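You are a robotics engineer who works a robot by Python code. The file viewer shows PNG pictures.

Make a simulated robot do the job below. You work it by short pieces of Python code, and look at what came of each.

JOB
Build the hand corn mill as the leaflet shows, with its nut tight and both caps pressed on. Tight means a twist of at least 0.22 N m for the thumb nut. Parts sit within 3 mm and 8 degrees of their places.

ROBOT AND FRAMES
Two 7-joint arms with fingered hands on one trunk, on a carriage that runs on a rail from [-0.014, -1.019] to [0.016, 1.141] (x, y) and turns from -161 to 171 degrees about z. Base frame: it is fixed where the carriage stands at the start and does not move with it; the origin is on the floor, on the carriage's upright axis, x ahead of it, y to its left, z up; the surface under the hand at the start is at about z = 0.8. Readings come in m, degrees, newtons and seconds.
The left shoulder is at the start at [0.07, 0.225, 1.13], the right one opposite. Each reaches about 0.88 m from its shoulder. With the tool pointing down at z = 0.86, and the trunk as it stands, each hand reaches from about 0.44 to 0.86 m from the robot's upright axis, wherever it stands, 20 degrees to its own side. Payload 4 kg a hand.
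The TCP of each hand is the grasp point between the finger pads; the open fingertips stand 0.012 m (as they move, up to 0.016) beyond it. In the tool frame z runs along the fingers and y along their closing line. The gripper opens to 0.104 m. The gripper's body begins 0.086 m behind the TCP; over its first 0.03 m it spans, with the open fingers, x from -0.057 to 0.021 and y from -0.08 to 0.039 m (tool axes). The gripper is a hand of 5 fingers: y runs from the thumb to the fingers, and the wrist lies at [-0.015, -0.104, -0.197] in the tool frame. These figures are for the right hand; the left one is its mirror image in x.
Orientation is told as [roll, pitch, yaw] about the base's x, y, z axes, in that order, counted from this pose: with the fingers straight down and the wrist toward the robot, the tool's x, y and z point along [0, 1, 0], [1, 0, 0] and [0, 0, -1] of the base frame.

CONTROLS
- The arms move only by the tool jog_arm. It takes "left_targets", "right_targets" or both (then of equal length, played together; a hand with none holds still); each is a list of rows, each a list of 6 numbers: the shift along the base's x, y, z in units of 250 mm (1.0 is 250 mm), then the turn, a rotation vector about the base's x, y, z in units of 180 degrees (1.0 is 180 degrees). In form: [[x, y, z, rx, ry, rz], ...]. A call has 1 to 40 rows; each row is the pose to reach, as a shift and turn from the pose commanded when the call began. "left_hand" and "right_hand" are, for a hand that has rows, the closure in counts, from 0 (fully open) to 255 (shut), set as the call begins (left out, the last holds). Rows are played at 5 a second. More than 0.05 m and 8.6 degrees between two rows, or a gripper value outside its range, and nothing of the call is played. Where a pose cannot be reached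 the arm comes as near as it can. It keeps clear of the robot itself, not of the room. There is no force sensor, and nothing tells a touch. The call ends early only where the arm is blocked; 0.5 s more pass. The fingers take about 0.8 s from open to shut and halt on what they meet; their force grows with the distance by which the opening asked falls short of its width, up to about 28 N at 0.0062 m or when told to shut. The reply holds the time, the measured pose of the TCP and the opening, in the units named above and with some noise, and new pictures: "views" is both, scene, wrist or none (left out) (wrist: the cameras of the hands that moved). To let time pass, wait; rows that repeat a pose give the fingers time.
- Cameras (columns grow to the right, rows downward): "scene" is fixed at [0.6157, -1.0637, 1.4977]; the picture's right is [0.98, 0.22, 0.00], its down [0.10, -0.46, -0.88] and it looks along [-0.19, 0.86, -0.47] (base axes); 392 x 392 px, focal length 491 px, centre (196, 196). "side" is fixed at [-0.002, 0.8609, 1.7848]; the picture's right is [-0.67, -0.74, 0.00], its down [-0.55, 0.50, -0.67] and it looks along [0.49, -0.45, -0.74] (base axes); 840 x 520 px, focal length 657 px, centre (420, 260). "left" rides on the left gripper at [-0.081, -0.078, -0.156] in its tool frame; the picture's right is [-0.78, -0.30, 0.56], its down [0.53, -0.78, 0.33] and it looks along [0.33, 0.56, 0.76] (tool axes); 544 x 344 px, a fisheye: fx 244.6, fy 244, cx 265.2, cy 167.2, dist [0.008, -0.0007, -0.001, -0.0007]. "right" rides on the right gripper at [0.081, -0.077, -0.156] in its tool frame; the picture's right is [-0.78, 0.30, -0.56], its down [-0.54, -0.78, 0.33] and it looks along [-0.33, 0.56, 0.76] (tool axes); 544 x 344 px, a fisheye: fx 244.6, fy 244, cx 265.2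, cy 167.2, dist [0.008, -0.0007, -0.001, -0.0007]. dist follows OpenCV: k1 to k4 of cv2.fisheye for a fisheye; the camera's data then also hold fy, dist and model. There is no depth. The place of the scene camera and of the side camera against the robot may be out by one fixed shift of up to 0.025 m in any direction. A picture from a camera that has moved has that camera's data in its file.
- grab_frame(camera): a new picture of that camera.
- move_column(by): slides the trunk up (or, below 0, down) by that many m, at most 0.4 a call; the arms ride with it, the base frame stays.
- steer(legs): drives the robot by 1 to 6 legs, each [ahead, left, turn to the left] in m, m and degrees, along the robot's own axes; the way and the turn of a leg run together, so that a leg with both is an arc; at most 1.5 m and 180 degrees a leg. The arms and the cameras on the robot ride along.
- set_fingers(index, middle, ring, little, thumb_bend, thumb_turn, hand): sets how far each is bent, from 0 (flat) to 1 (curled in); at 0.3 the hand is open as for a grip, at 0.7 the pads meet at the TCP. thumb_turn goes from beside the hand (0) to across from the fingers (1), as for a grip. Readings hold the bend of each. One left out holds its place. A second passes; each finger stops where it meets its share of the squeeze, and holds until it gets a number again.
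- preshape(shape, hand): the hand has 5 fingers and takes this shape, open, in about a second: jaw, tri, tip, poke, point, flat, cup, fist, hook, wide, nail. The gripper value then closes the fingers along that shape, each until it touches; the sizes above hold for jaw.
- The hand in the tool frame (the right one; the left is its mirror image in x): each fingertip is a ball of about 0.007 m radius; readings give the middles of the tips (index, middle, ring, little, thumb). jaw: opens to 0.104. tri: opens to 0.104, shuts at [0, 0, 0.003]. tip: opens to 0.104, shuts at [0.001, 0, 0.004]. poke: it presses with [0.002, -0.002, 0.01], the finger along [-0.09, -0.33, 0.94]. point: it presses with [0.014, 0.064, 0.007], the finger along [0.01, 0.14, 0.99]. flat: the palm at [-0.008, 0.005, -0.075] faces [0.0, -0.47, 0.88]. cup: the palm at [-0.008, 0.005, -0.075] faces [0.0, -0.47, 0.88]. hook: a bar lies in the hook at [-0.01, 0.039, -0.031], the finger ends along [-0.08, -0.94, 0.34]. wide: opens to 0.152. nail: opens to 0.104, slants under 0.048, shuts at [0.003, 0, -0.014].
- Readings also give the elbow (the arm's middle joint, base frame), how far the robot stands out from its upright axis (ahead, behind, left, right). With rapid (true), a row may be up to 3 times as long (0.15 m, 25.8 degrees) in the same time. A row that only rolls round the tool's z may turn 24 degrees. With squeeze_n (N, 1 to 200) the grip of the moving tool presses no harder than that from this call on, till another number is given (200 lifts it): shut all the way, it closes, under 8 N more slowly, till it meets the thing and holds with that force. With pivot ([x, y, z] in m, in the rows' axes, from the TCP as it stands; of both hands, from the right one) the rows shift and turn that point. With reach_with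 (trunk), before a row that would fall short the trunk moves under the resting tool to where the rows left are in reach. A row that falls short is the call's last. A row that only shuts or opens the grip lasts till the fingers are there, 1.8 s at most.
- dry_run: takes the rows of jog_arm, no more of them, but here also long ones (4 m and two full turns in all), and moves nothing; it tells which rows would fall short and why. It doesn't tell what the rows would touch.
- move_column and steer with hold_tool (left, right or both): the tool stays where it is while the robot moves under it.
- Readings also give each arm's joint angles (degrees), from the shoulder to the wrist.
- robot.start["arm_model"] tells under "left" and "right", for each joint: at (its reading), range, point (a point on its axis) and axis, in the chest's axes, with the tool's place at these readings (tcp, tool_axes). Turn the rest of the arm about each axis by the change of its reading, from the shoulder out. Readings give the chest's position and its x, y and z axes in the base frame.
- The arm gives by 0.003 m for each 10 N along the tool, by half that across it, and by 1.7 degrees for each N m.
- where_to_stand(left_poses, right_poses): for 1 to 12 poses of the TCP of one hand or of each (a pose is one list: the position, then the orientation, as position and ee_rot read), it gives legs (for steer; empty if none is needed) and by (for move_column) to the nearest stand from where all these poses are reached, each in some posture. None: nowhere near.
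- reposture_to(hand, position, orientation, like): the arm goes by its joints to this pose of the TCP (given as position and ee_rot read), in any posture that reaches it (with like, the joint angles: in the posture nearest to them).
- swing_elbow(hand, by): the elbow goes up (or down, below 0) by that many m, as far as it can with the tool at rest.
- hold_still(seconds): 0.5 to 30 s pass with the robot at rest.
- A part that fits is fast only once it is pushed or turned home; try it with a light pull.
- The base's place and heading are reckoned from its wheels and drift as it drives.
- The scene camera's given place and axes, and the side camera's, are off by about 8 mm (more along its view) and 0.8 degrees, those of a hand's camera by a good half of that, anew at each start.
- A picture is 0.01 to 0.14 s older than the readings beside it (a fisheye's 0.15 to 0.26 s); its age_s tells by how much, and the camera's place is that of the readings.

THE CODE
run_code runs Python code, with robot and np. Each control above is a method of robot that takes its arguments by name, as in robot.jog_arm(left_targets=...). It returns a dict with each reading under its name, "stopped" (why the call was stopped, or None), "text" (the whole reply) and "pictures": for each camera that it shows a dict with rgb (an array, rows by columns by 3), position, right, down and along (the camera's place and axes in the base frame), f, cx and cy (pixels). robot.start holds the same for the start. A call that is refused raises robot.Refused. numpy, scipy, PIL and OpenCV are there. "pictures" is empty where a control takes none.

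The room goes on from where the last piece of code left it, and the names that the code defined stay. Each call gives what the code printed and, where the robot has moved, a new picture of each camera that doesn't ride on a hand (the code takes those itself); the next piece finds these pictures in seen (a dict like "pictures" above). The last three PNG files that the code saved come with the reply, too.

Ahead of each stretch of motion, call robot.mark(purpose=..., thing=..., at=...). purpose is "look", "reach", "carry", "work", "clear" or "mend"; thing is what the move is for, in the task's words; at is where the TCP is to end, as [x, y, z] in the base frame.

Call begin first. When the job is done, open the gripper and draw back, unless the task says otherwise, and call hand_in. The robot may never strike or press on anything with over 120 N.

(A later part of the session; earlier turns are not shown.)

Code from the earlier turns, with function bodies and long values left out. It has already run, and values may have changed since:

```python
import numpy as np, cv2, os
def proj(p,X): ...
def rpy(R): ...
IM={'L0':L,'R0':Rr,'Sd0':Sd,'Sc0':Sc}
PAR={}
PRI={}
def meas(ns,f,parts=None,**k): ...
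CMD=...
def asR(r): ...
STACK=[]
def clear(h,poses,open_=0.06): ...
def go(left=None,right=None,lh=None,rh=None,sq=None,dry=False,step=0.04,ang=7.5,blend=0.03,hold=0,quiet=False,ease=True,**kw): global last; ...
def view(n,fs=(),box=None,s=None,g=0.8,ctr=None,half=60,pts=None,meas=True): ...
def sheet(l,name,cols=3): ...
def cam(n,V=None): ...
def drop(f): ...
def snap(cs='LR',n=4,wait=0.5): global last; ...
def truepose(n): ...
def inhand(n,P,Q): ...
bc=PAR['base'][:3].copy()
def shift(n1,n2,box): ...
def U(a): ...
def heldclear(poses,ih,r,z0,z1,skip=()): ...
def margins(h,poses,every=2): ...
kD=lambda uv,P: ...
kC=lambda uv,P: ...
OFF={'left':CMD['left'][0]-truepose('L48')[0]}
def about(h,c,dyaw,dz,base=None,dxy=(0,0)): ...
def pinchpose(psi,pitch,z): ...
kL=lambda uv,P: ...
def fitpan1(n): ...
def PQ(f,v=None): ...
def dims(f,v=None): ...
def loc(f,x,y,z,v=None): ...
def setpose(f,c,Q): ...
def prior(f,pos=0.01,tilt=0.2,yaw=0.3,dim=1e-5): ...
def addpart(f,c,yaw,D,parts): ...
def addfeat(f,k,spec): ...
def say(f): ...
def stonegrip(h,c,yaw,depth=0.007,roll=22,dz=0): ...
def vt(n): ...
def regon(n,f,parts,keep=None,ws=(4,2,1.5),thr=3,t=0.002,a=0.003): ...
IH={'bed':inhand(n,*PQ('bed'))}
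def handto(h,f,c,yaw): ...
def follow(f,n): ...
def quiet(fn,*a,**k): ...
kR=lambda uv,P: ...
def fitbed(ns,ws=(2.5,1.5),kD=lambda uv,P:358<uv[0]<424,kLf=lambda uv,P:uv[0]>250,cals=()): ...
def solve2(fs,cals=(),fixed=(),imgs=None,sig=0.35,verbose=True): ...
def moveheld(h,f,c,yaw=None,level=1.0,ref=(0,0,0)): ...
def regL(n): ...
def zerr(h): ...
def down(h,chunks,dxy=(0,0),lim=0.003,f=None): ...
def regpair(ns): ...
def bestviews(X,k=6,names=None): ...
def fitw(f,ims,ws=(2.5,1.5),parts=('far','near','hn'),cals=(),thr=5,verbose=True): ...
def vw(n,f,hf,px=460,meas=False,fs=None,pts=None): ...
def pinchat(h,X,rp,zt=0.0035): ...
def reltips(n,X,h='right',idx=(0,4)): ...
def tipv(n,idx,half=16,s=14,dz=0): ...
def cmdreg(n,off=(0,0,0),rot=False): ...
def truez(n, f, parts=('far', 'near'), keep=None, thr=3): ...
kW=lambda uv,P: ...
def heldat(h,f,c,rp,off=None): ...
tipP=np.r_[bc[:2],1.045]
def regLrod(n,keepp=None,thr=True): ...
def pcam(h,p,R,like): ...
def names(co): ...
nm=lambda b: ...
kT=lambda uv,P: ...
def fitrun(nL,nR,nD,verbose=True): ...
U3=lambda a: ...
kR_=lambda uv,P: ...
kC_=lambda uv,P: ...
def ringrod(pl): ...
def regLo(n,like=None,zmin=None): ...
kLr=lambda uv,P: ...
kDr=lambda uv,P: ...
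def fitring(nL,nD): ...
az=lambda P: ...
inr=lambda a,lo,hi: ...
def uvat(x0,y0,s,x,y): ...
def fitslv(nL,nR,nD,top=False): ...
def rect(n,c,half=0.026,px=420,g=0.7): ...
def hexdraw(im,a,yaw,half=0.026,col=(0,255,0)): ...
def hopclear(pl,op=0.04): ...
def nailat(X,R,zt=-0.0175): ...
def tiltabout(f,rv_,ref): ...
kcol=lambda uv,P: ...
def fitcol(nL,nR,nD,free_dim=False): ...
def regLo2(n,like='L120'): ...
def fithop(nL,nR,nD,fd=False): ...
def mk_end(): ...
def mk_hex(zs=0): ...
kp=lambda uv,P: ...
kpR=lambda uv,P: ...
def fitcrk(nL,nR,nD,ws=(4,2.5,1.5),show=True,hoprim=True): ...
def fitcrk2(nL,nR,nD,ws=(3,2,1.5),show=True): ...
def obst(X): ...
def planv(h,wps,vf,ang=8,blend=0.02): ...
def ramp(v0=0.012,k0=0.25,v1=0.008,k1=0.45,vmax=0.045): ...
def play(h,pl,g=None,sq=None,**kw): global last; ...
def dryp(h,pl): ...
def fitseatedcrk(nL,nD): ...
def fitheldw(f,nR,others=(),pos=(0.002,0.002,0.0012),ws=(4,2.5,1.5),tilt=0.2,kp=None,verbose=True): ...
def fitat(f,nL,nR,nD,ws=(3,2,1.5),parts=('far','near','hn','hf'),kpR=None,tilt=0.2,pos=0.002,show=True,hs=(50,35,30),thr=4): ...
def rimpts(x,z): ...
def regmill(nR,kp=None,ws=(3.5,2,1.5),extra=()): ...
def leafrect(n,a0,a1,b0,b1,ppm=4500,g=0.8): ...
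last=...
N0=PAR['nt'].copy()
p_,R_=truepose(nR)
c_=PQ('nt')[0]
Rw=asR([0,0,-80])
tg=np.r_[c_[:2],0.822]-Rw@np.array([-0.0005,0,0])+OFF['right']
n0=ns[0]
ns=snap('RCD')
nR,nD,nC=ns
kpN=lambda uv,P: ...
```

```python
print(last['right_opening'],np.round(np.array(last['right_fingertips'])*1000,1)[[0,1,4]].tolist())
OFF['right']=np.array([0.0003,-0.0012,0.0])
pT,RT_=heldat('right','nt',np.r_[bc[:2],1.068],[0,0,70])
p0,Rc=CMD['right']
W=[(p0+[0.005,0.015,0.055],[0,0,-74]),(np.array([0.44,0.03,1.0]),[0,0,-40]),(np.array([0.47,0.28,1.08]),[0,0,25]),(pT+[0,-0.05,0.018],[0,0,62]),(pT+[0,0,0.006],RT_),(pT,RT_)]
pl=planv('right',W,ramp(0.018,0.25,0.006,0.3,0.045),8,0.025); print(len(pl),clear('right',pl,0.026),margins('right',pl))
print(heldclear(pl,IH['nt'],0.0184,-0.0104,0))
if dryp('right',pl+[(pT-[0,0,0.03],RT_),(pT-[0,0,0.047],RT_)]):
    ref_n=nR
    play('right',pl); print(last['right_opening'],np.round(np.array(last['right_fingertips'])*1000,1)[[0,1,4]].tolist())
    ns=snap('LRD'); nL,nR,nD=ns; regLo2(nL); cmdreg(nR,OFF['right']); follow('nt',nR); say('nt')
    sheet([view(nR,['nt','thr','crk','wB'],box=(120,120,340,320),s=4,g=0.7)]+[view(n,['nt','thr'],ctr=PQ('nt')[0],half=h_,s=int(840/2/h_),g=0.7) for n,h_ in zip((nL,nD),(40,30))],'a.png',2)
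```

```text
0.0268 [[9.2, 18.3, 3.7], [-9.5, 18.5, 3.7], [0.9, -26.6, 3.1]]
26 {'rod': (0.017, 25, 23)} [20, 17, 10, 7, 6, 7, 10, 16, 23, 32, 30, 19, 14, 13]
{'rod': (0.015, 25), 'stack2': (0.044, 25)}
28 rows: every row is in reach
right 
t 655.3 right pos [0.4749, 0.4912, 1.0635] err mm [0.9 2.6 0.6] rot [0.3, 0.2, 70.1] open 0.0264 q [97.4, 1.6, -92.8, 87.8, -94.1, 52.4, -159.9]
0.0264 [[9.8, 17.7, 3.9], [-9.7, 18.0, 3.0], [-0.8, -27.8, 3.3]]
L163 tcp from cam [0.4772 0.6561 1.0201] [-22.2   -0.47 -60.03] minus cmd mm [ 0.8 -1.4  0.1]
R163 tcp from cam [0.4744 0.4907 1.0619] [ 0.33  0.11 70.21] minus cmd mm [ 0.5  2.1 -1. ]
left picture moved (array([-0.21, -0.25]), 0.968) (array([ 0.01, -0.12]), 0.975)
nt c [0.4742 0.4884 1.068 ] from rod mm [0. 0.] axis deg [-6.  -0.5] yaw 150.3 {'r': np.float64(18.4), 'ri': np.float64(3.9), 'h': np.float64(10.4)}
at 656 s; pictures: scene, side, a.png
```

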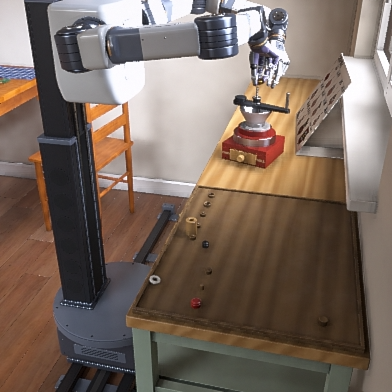

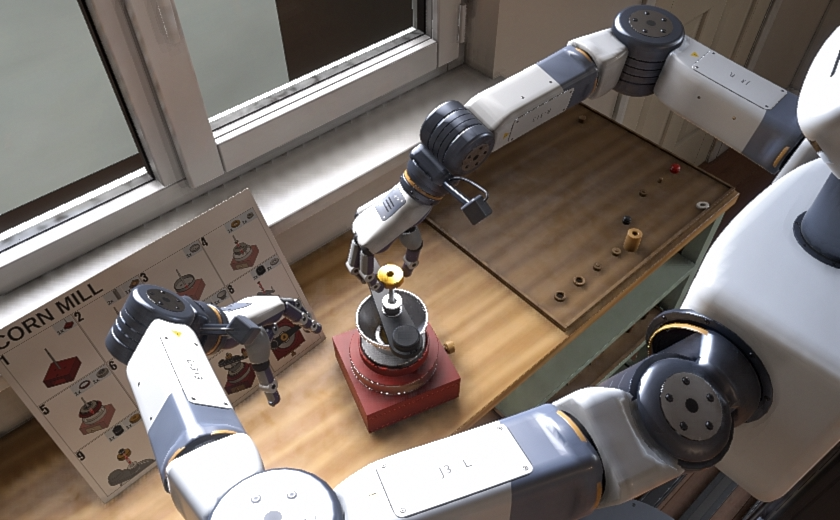

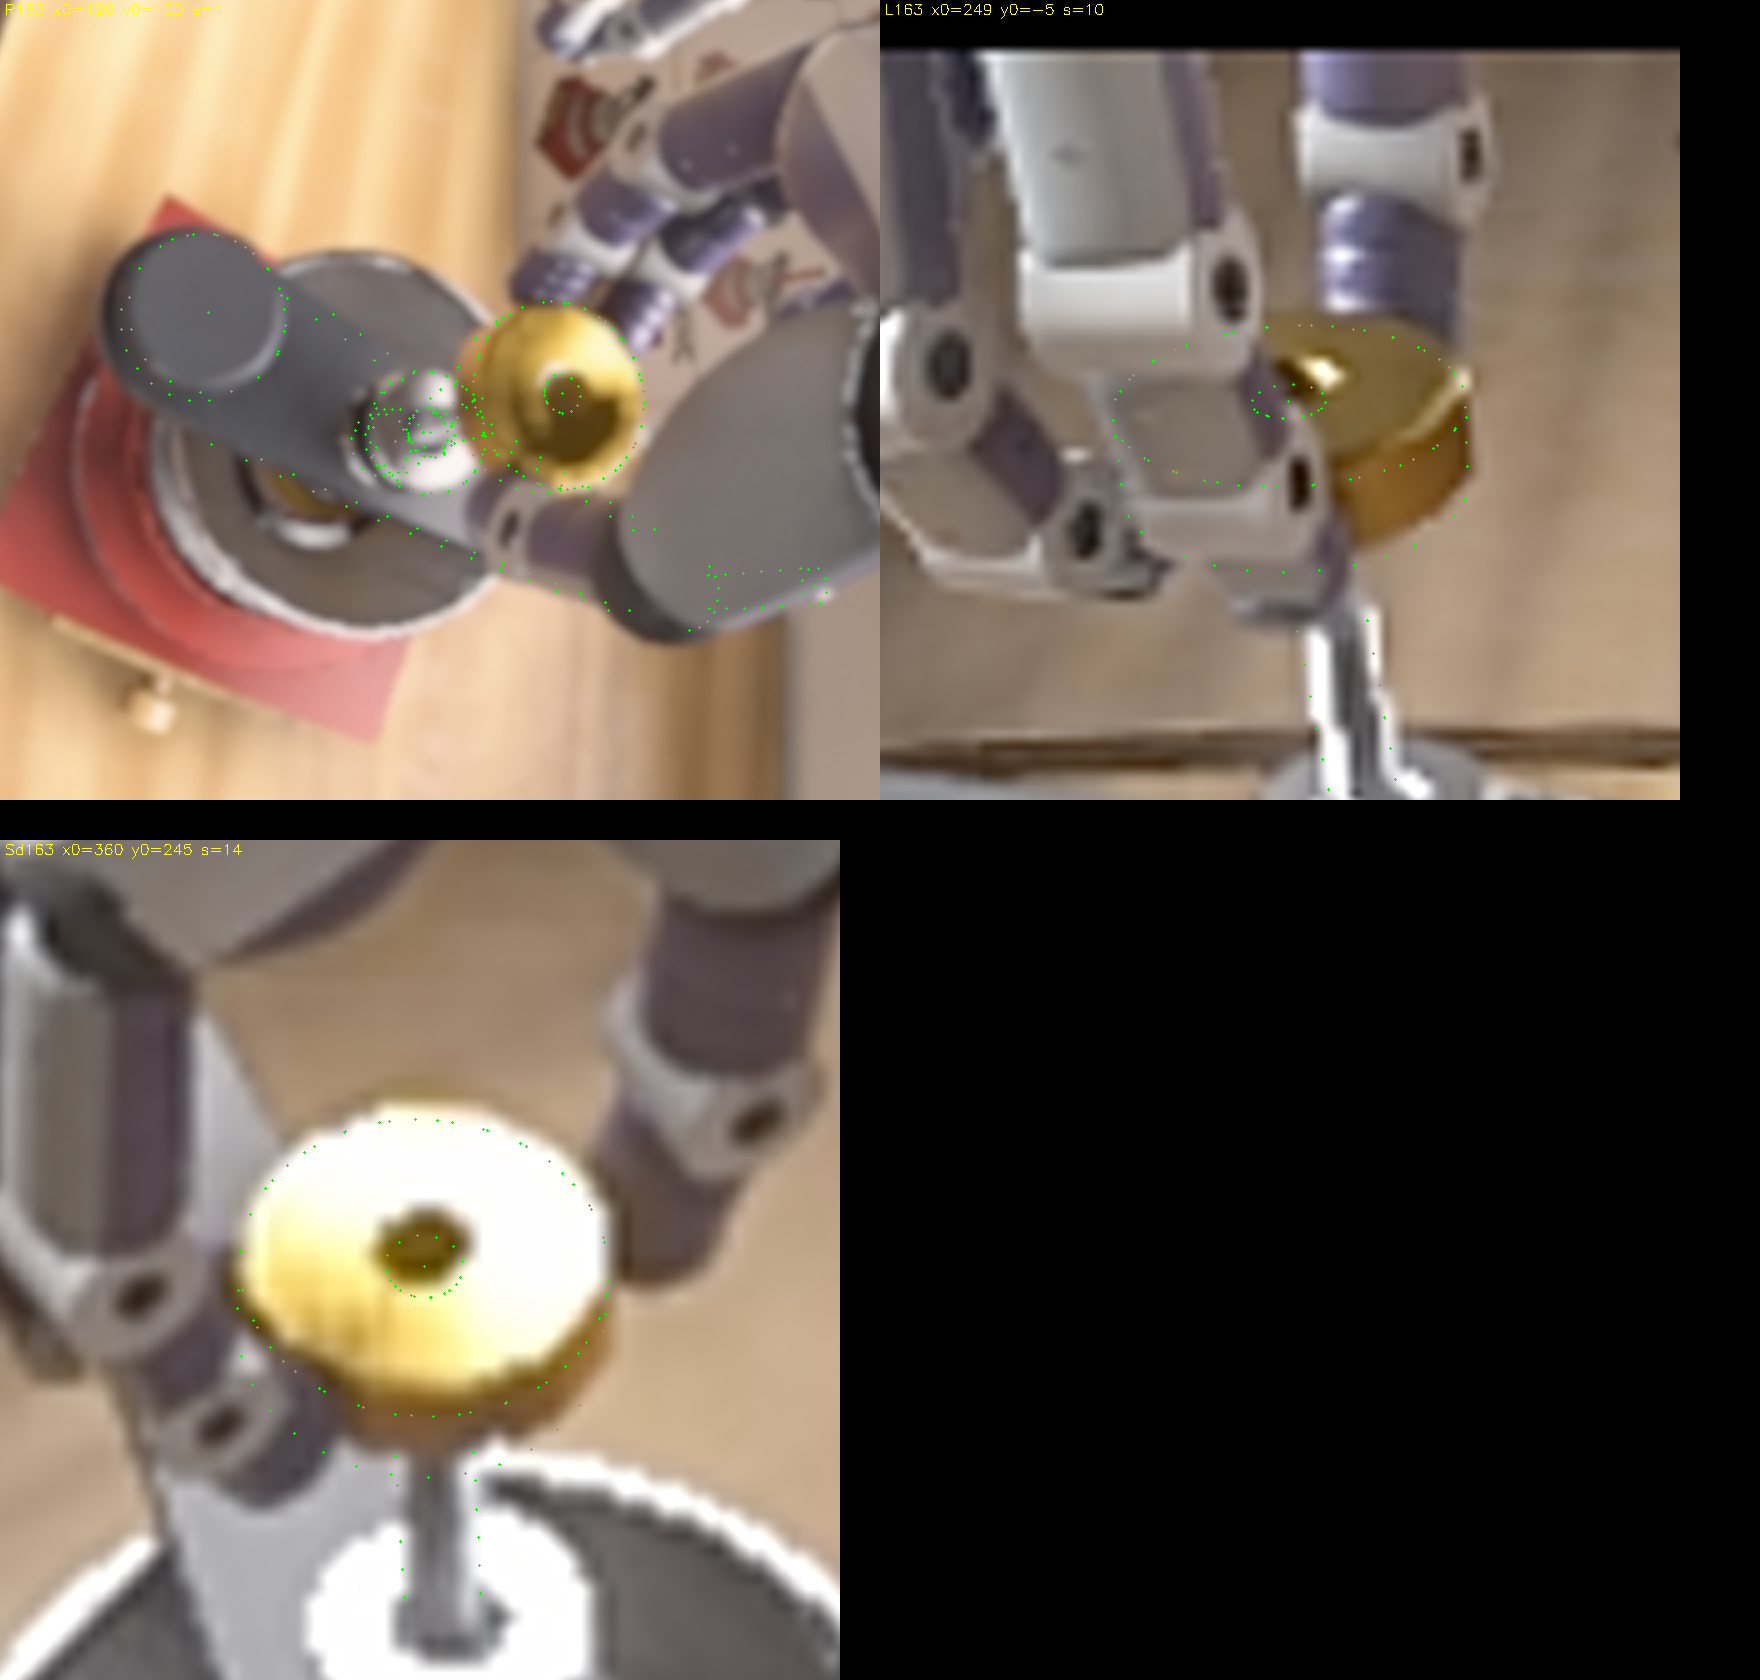

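```python
PAR['wB'][:5]=[0.4736,0.4881,1.0113,0,0]; PAR['wB'][6]=0.0148
regmill(nR,kp=lambda uv,P: np.hypot(uv[0]-260,uv[1]-219)>27,extra=[('wB',['top'])])
follow('nt',nR); PAR['nt'][2]+=0.0015
def fitnut(nL,nR,nD,ws=(3,2,1.5),kL=None,kD=None,kR=None,tilt=0.1,show=True,dim=1e-5,pos=0.003):
    prior('nt',pos,tilt,1e-5,dim); drop('nt')
    for w in ws:
        if nR: meas([nR],'nt',['far','near','tn'],w=w,thr=3,keep=kR or kpN)
        if nL: meas([nL],'nt',['far','near','tn','sil'],w=w,thr=4,keep=kL)
        if nD: meas([nD],'nt',['far','tn','near'],w=min(w,2),thr=4,keep=kD)
        solve2(['nt'],verbose=(w==ws[-1]))
    say('nt')
    if nR: IH['nt']=inhand(nR,*PQ('nt')); print('in hand',np.round(IH['nt'][0]*1000,1),'axis',np.round(np.degrees(IH['nt'][1][:2,2]),1))
    if show: sheet([view(n,['nt','thr'],ctr=PQ('nt')[0],half=h_,s=int(840/2/h_),g=0.7) for n,h_ in zip((nR,nL,nD),(50,35,25)) if n],'a.png',2)
fitnut(nL,nR,nD,kL=lambda uv,P: uv[0]>295 or (uv[1]<28 and uv[0]>288),kD=lambda uv,P: not(uv[0]<385 and uv[1]>279))
```

```text
reg R163 cmd-true [0.1 0.1 0.6] [ 0.22  0.28 70.27]
nt [ 474.8  486.3 1068.2  -30.3  -30.1 2624.5] +- [0.1 0.1 0.1 9.9 9.6 0. ]
{('R163', 'nt'): (23, 0.38), ('L163', 'nt'): (20, 0.14), ('Sd163', 'nt'): (32, 0.6)}
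nt c [0.4748 0.4863 1.0682] from rod mm [ 0.6 -2.1] axis deg [-1.7  1.7] yaw 150.4 {'r': np.float64(18.4), 'ri': np.float64(3.9), 'h': np.float64(10.4)}
in hand [-1.6 -1.8 -5.9] axis [2.4 0.8]
at 656 s; pictures: a.png
```

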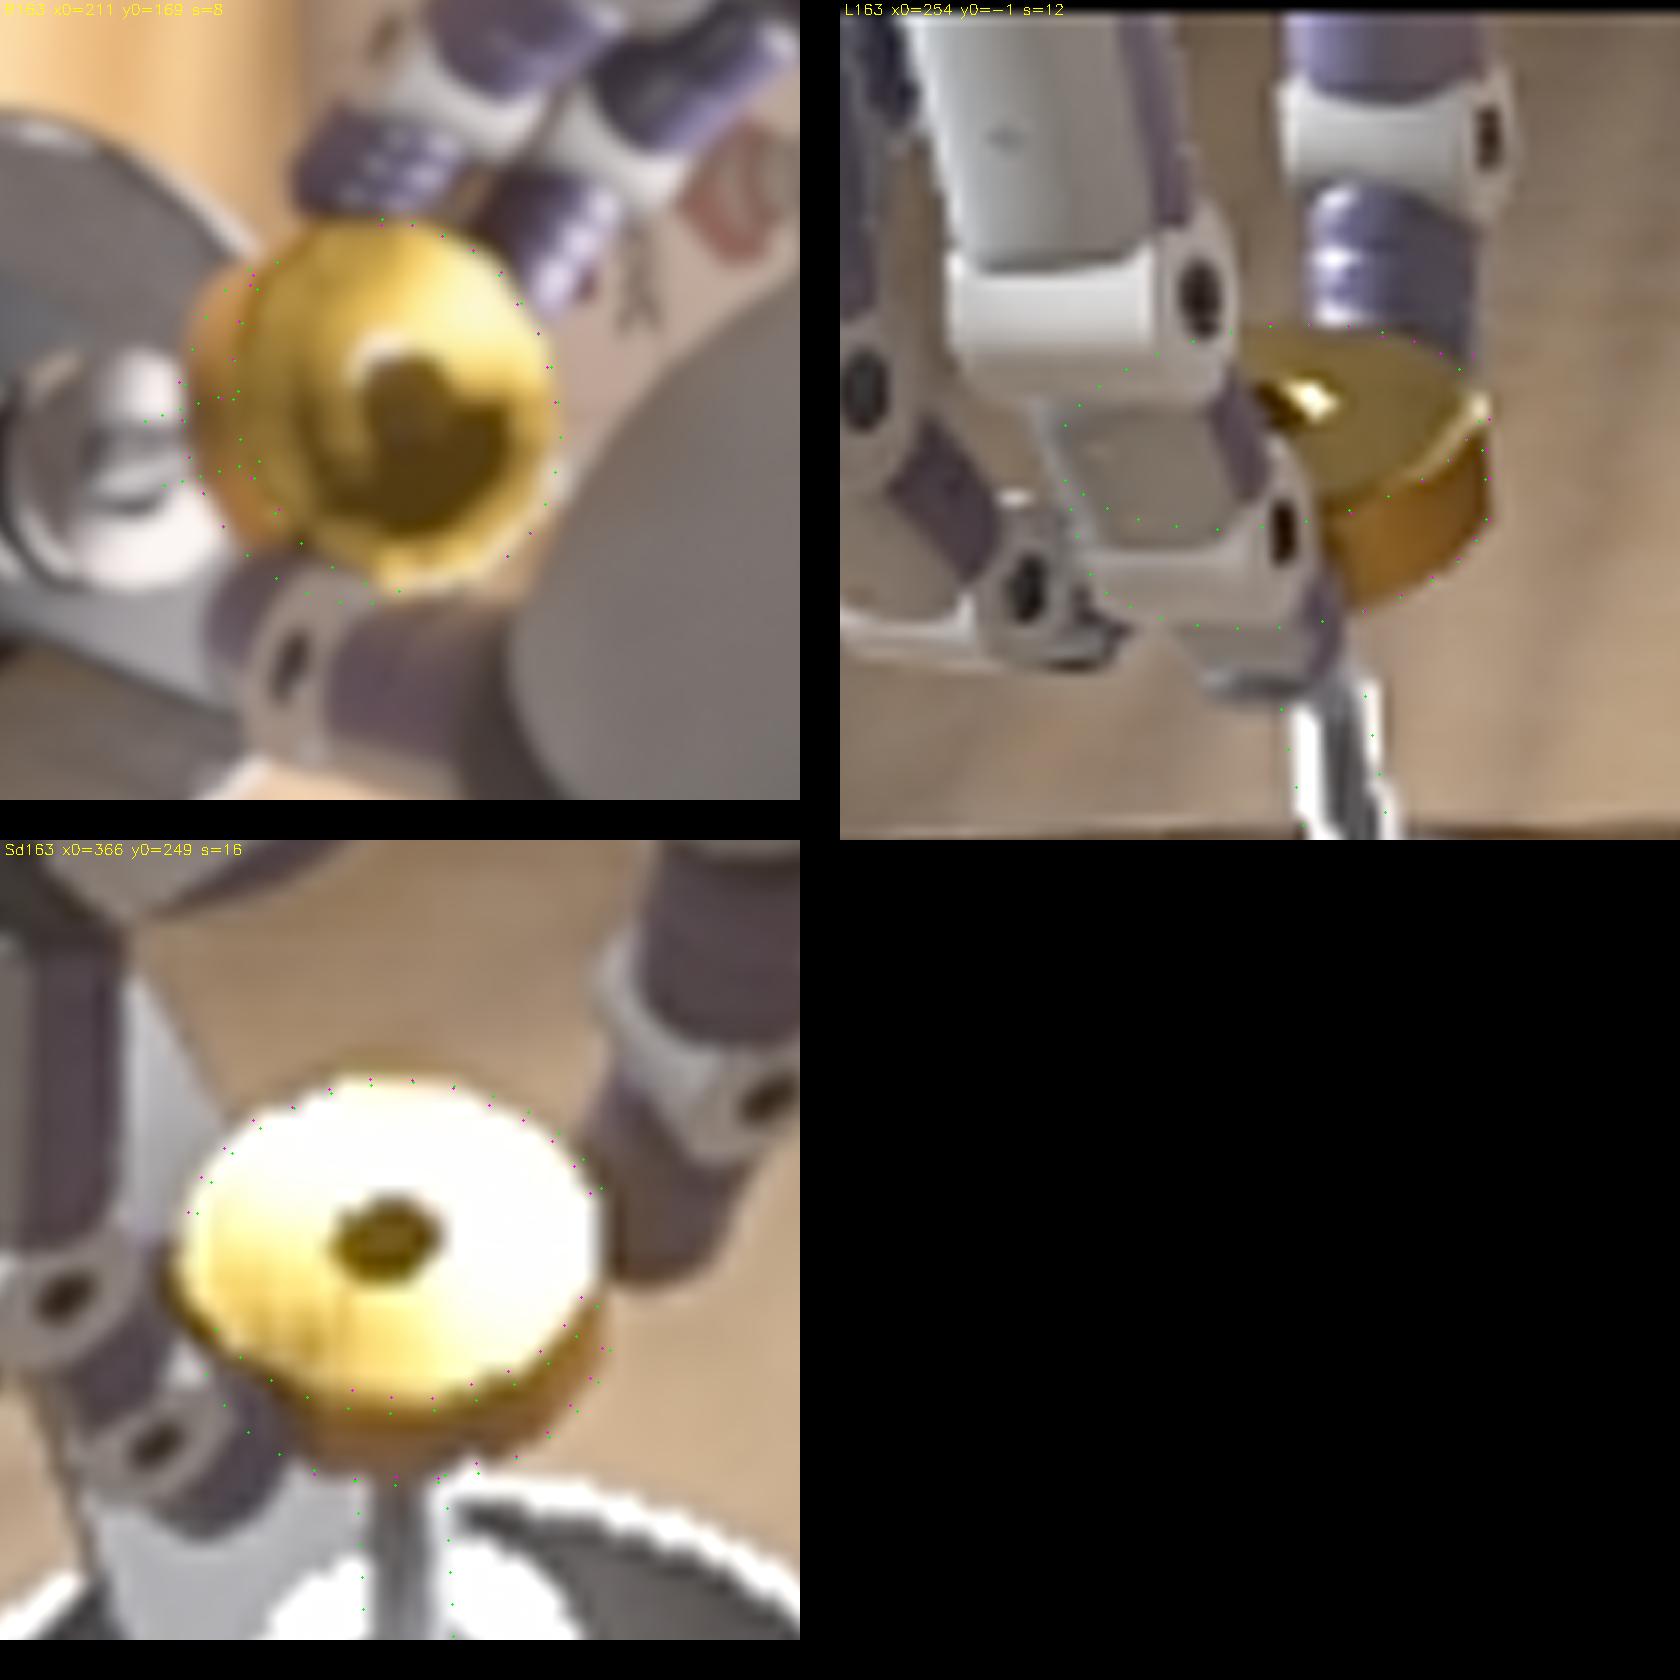

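```python
def blobc(n,ctr,half,fn):
    uv=proj(cam(n),ctr)[0]; u,v=np.round(uv).astype(int); a=IM[n]['rgb'][v-half:v+half+1,u-half:u+half+1].astype(float); w=fn(a); Y_,X_=np.mgrid[v-half:v+half+1,u-half:u+half+1]
    return np.array([(w*X_).sum(),(w*Y_).sum()])/w.sum(),uv
print('Sd tip',blobc('Sd158',tipP,4,lambda a:np.clip(a.min(2)-200,0,None)))
print('Sd tip',blobc('Sd146',tipP,4,lambda a:np.clip(a.min(2)-200,0,None)))
print('Sd nut hole',blobc(nD,PQ('nt')[0],5,lambda a:np.clip(220-a[...,0],0,None)))
print('Sd axis at nut top',proj(cam(nD),np.r_[bc[:2],1.0685]))
ax_=np.array([np.r_[bc[:2],z] for z in (1.0113,1.02,1.03,1.045,1.058,1.0685)])
sheet([view(nR,['wB','thr'],box=(205,185,285,255),s=11,g=0.9,pts=ax_,meas=False),view(nR,[],box=(205,185,285,255),s=11,g=0.9),view('Sd158',[],ctr=tipP,half=18,s=22,g=1.2,pts=ax_),view(nD,[],ctr=tipP,half=18,s=22,g=1.2,pts=ax_)],'a.png',2)
```

```text
Sd tip (array([390.9324, 286.9991]), array([390.4009, 285.4827]))
Sd tip (array([390.935 , 287.0027]), array([390.4009, 285.4827]))
Sd nut hole (array([389.7684, 273.5911]), array([390.6504, 273.8605]))
Sd axis at nut top [[389.8151 274.7318]]
at 656 s; pictures: a.png
```

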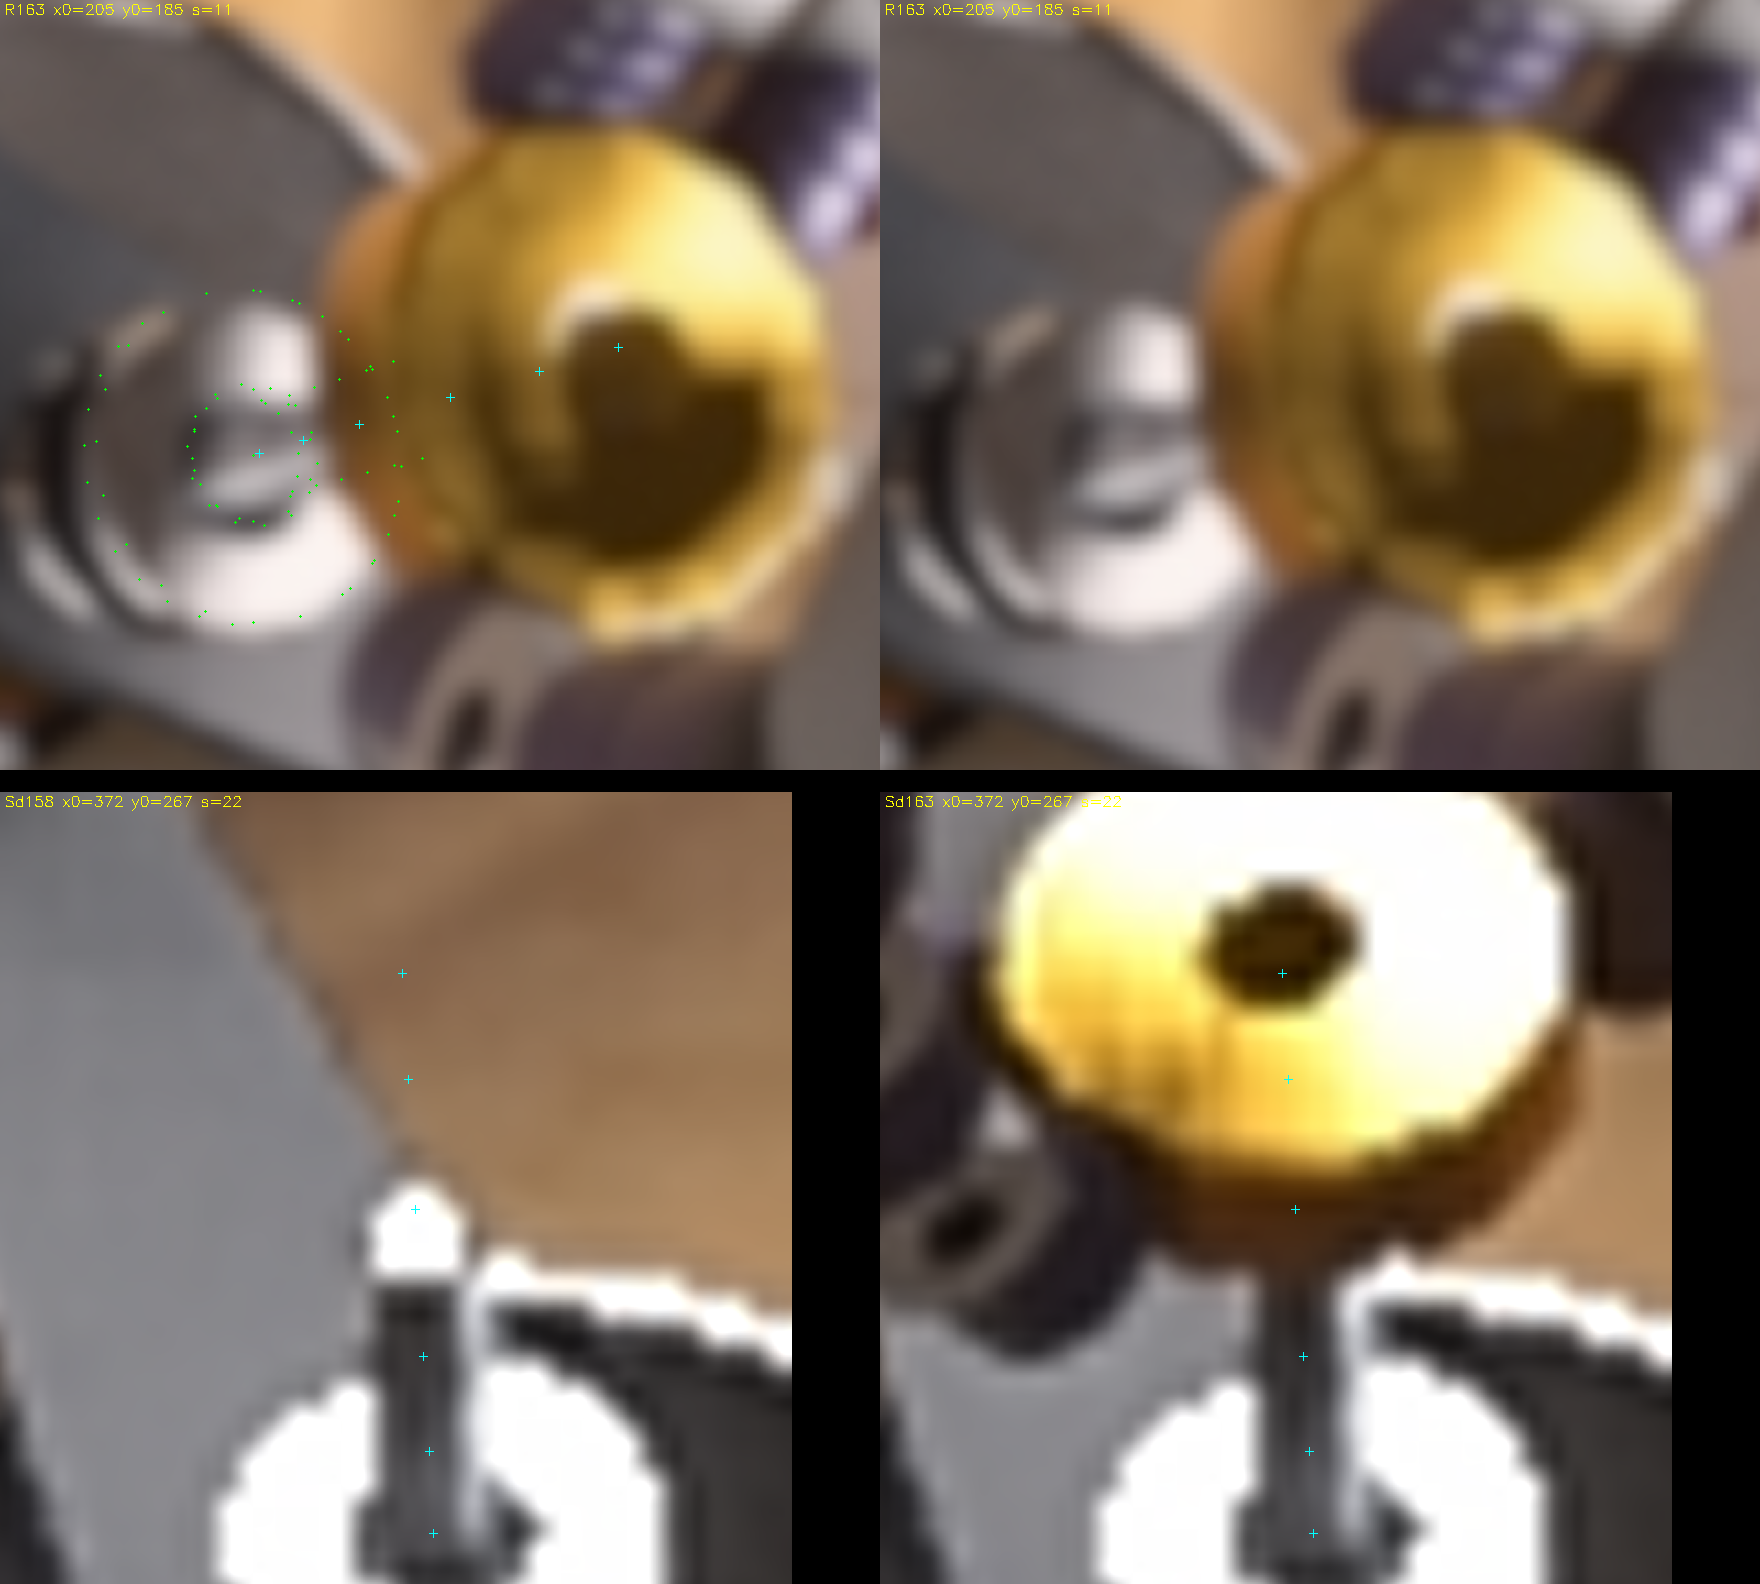

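```python
OFF['right']=np.array([0.0002,-0.0003,0.0005])
PAR['nt'][:3]=[bc[0]+0.0009,bc[1]-0.001,1.0685]; drop('nt')
wp,(cn,Qn)=moveheld('right','nt',np.r_[bc[:2],1.064],level=0.8)
print(np.round((wp[0]-CMD['right'][0])*1000,1),rpy(wp[1]))
go(right=[wp,(wp[0]+[0,0,-0.0125],wp[1])],step=0.003,blend=0.002)
setpose('nt',cn+[0,0,-0.0125],Qn)
print('zerr',zerr('right'),last['right_opening'],np.round(np.array(last['right_fingertips'])*1000,1)[[0,1,4]].tolist())
ref_n=nR
ns=snap('LRD'); nL,nR,nD=ns; regLo2(nL); cmdreg(nR,OFF['right'])
print('in hand',shift(ref_n,nR,(236,194,284,244)))
sheet([view(n,['nt','thr'],ctr=PQ('nt')[0],half=h_,s=int(840/2/h_),g=0.7) for n,h_ in zip((nR,nL,nD),(50,35,25))],'a.png',2)
```

```text
[-1.   1.1 -4.4] [ 1.7728 -0.8342 69.9871]
t 660.1 right pos [0.4729, 0.492, 1.0476] err mm [-0.   2.2  1.6] rot [2.2, -0.6, 70.1] open 0.0265 q [95.0, 2.1, -93.4, 87.9, -94.8, 50.4, -160.0]
zerr 0.0016195885370349217 0.0265 [[9.1, 18.1, 4.1], [-7.7, 18.6, 4.4], [1.2, -27.5, 3.6]]
L164 tcp from cam [0.4772 0.656  1.0202] [-22.2   -0.47 -60.03] minus cmd mm [ 0.8 -1.5  0.2]
R164 tcp from cam [0.4728 0.4913 1.0457] [ 2.17 -0.65 70.16] minus cmd mm [-0.1  1.5 -0.2]
left picture moved (array([-0.15, -0.29]), 0.97) (array([-0.  , -0.19]), 0.969)
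in hand (array([-0.51, -0.04]), 0.906)
at 661 s; pictures: scene, side, a.png
```

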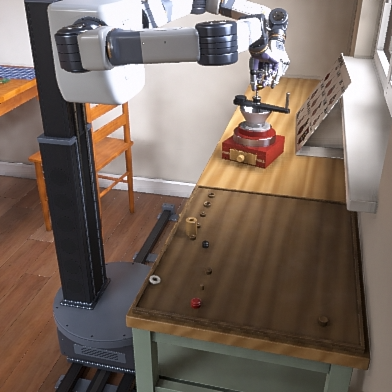

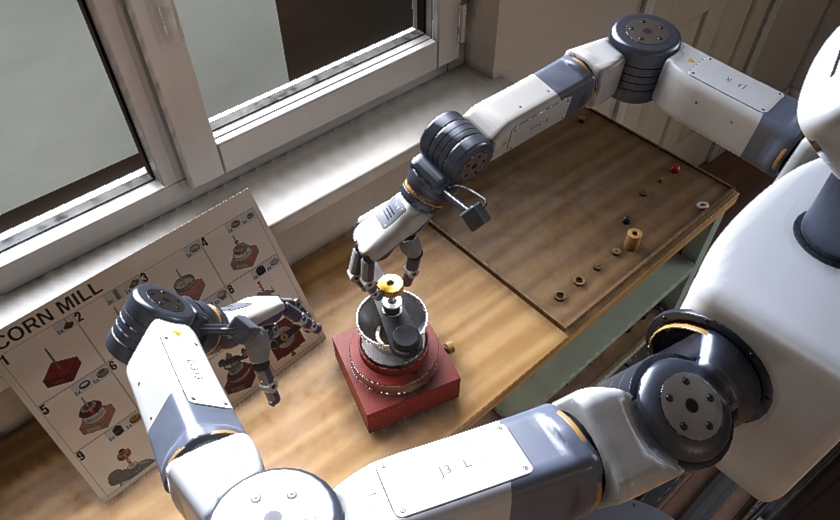

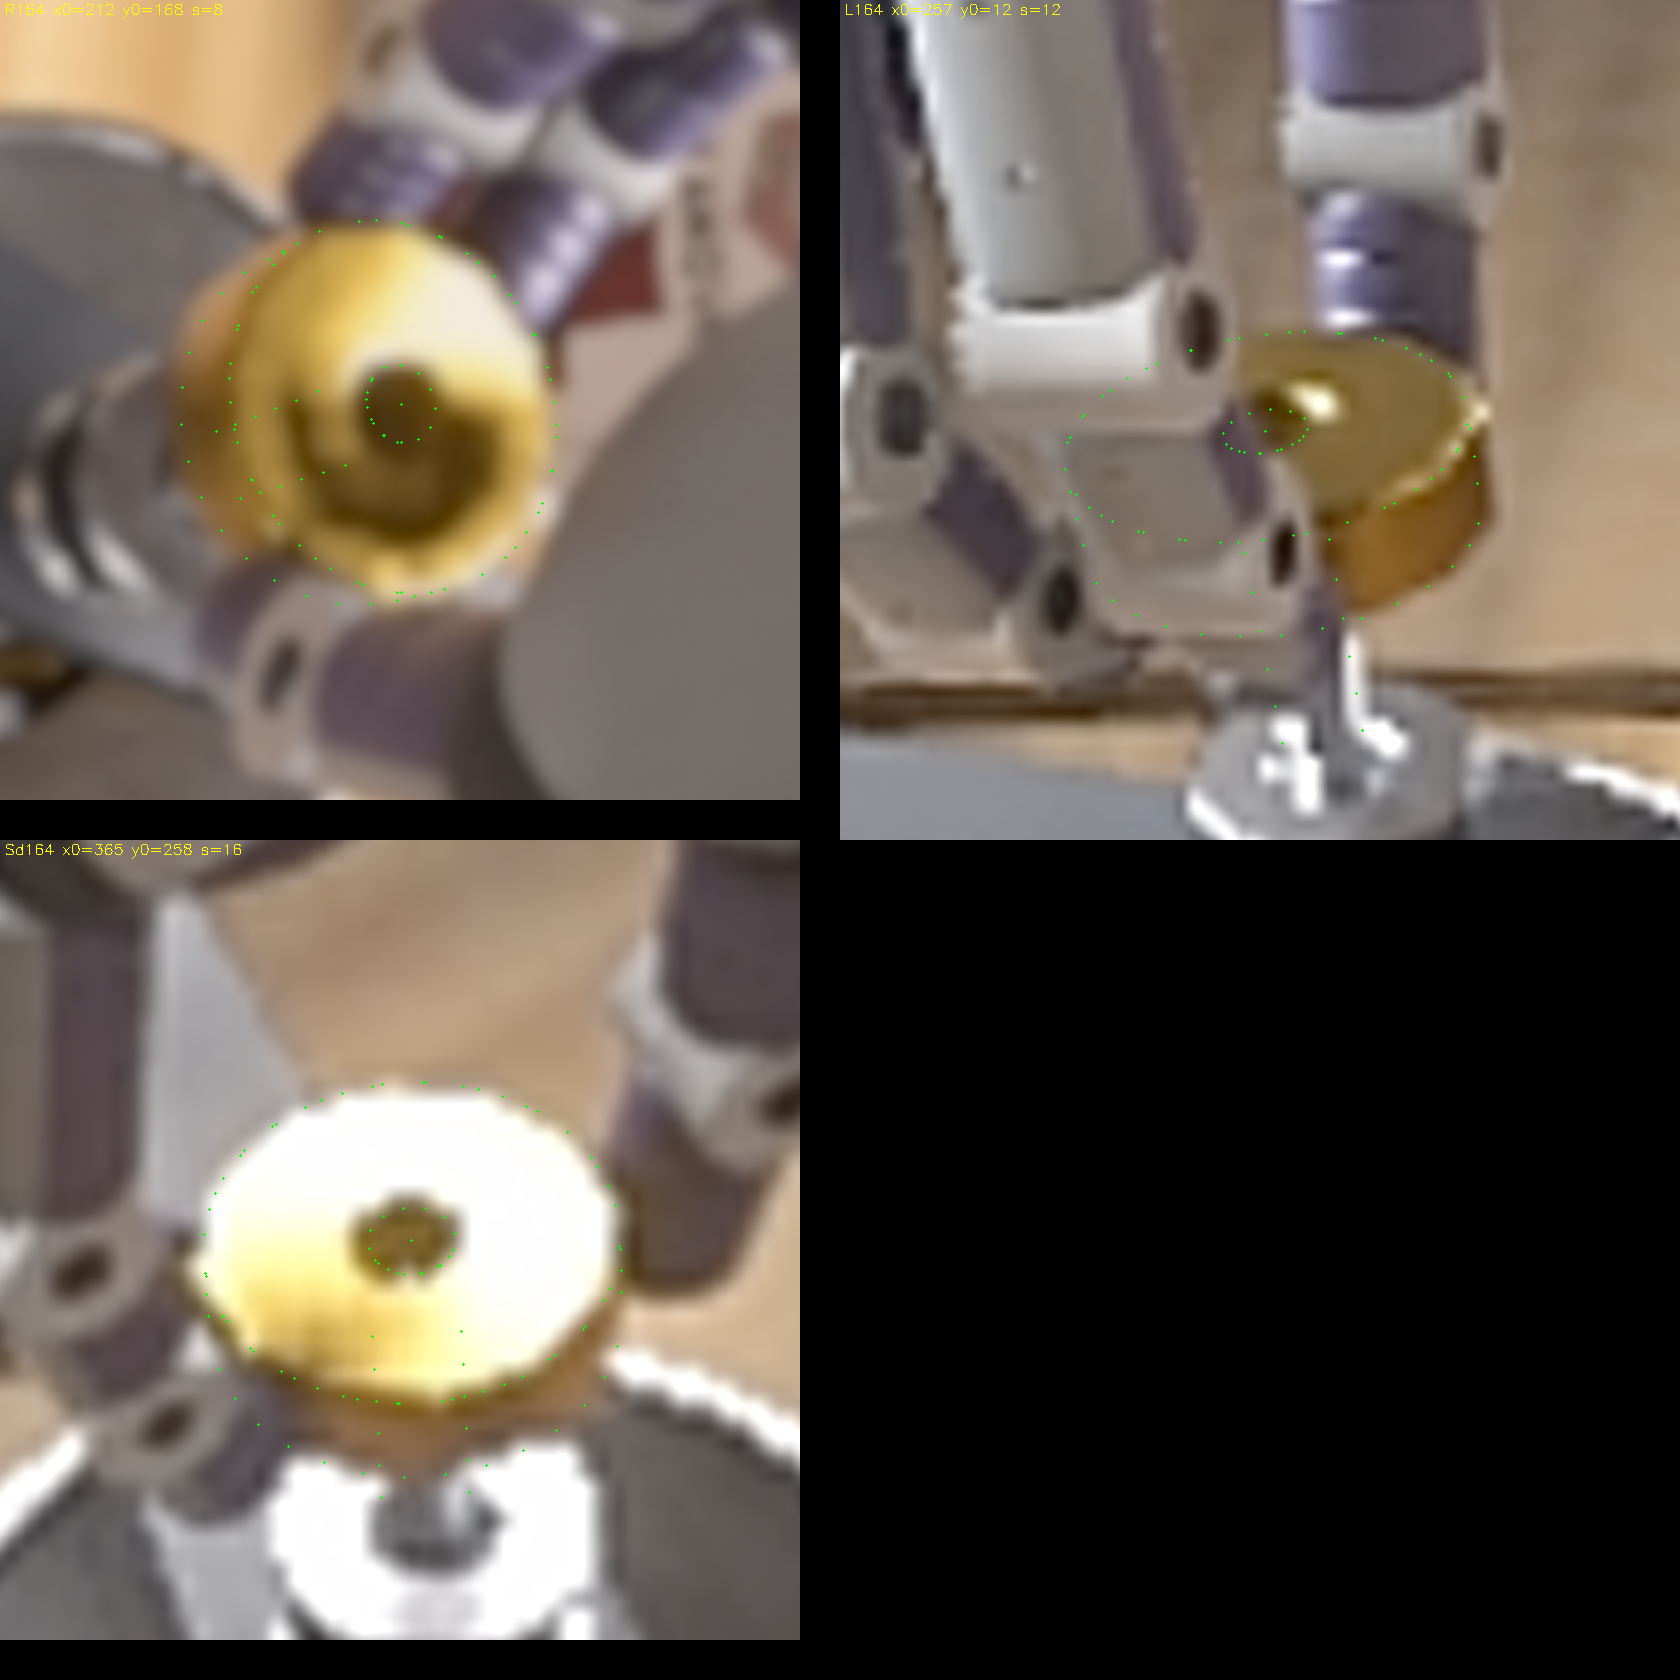

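```python
ok=down('right',[(0.005,0.002)],f='nt',lim=0.004)
print('zerr',zerr('right'),last['right_opening'],np.round(np.array(last['right_fingertips'])*1000,1)[[0,1,4]].tolist())
ref_n=nR; refL=nL
ns=snap('LRD'); nL,nR,nD=ns; regLo2(nL); cmdreg(nR,OFF['right'])
print('in hand',shift(ref_n,nR,(236,194,284,244)),'L nut',shift(refL,nL,(296,38,314,64)),'L finger',shift(refL,nL,(266,28,292,44)))
print('expected px',proj(cam(nL),PQ('nt')[0])-proj(cam(nL),PQ('nt')[0]+[0,0,0.005]))
sheet([view(n,['nt','thr'],ctr=PQ('nt')[0],half=h_,s=int(840/2/h_),g=0.7) for n,h_ in zip((nR,nL,nD),(50,35,25))],'a.png',2)
```

```text
t 664.2 right pos [0.4734, 0.4921, 1.0419] err mm [0.5 2.3 0.9] rot [2.2, -0.6, 70.1] open 0.0264 q [94.7, 2.1, -93.8, 88.0, -95.3, 50.0, -159.7]
zerr 0.0009195885370347767 0.0264 [[9.1, 18.1, 4.1], [-10.0, 18.0, 3.2], [0.0, -26.2, 3.1]]
L165 tcp from cam [0.4772 0.656  1.0202] [-22.2   -0.47 -60.03] minus cmd mm [ 0.8 -1.5  0.2]
R165 tcp from cam [0.4722 0.491  1.0415] [ 2.23 -0.73 70.04] minus cmd mm [-0.7  1.3  0.5]
left picture moved (array([-0.13, -0.34]), 0.972) (array([-0.05, -0.15]), 0.969)
in hand (array([0.47, 0.12]), 0.933) L nut (array([0.28, 3.56]), 0.916) L finger (array([1.51, 4.3 ]), 0.979)
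expected px [[0.7195 3.7398]]
at 665 s; pictures: scene, side, a.png
```

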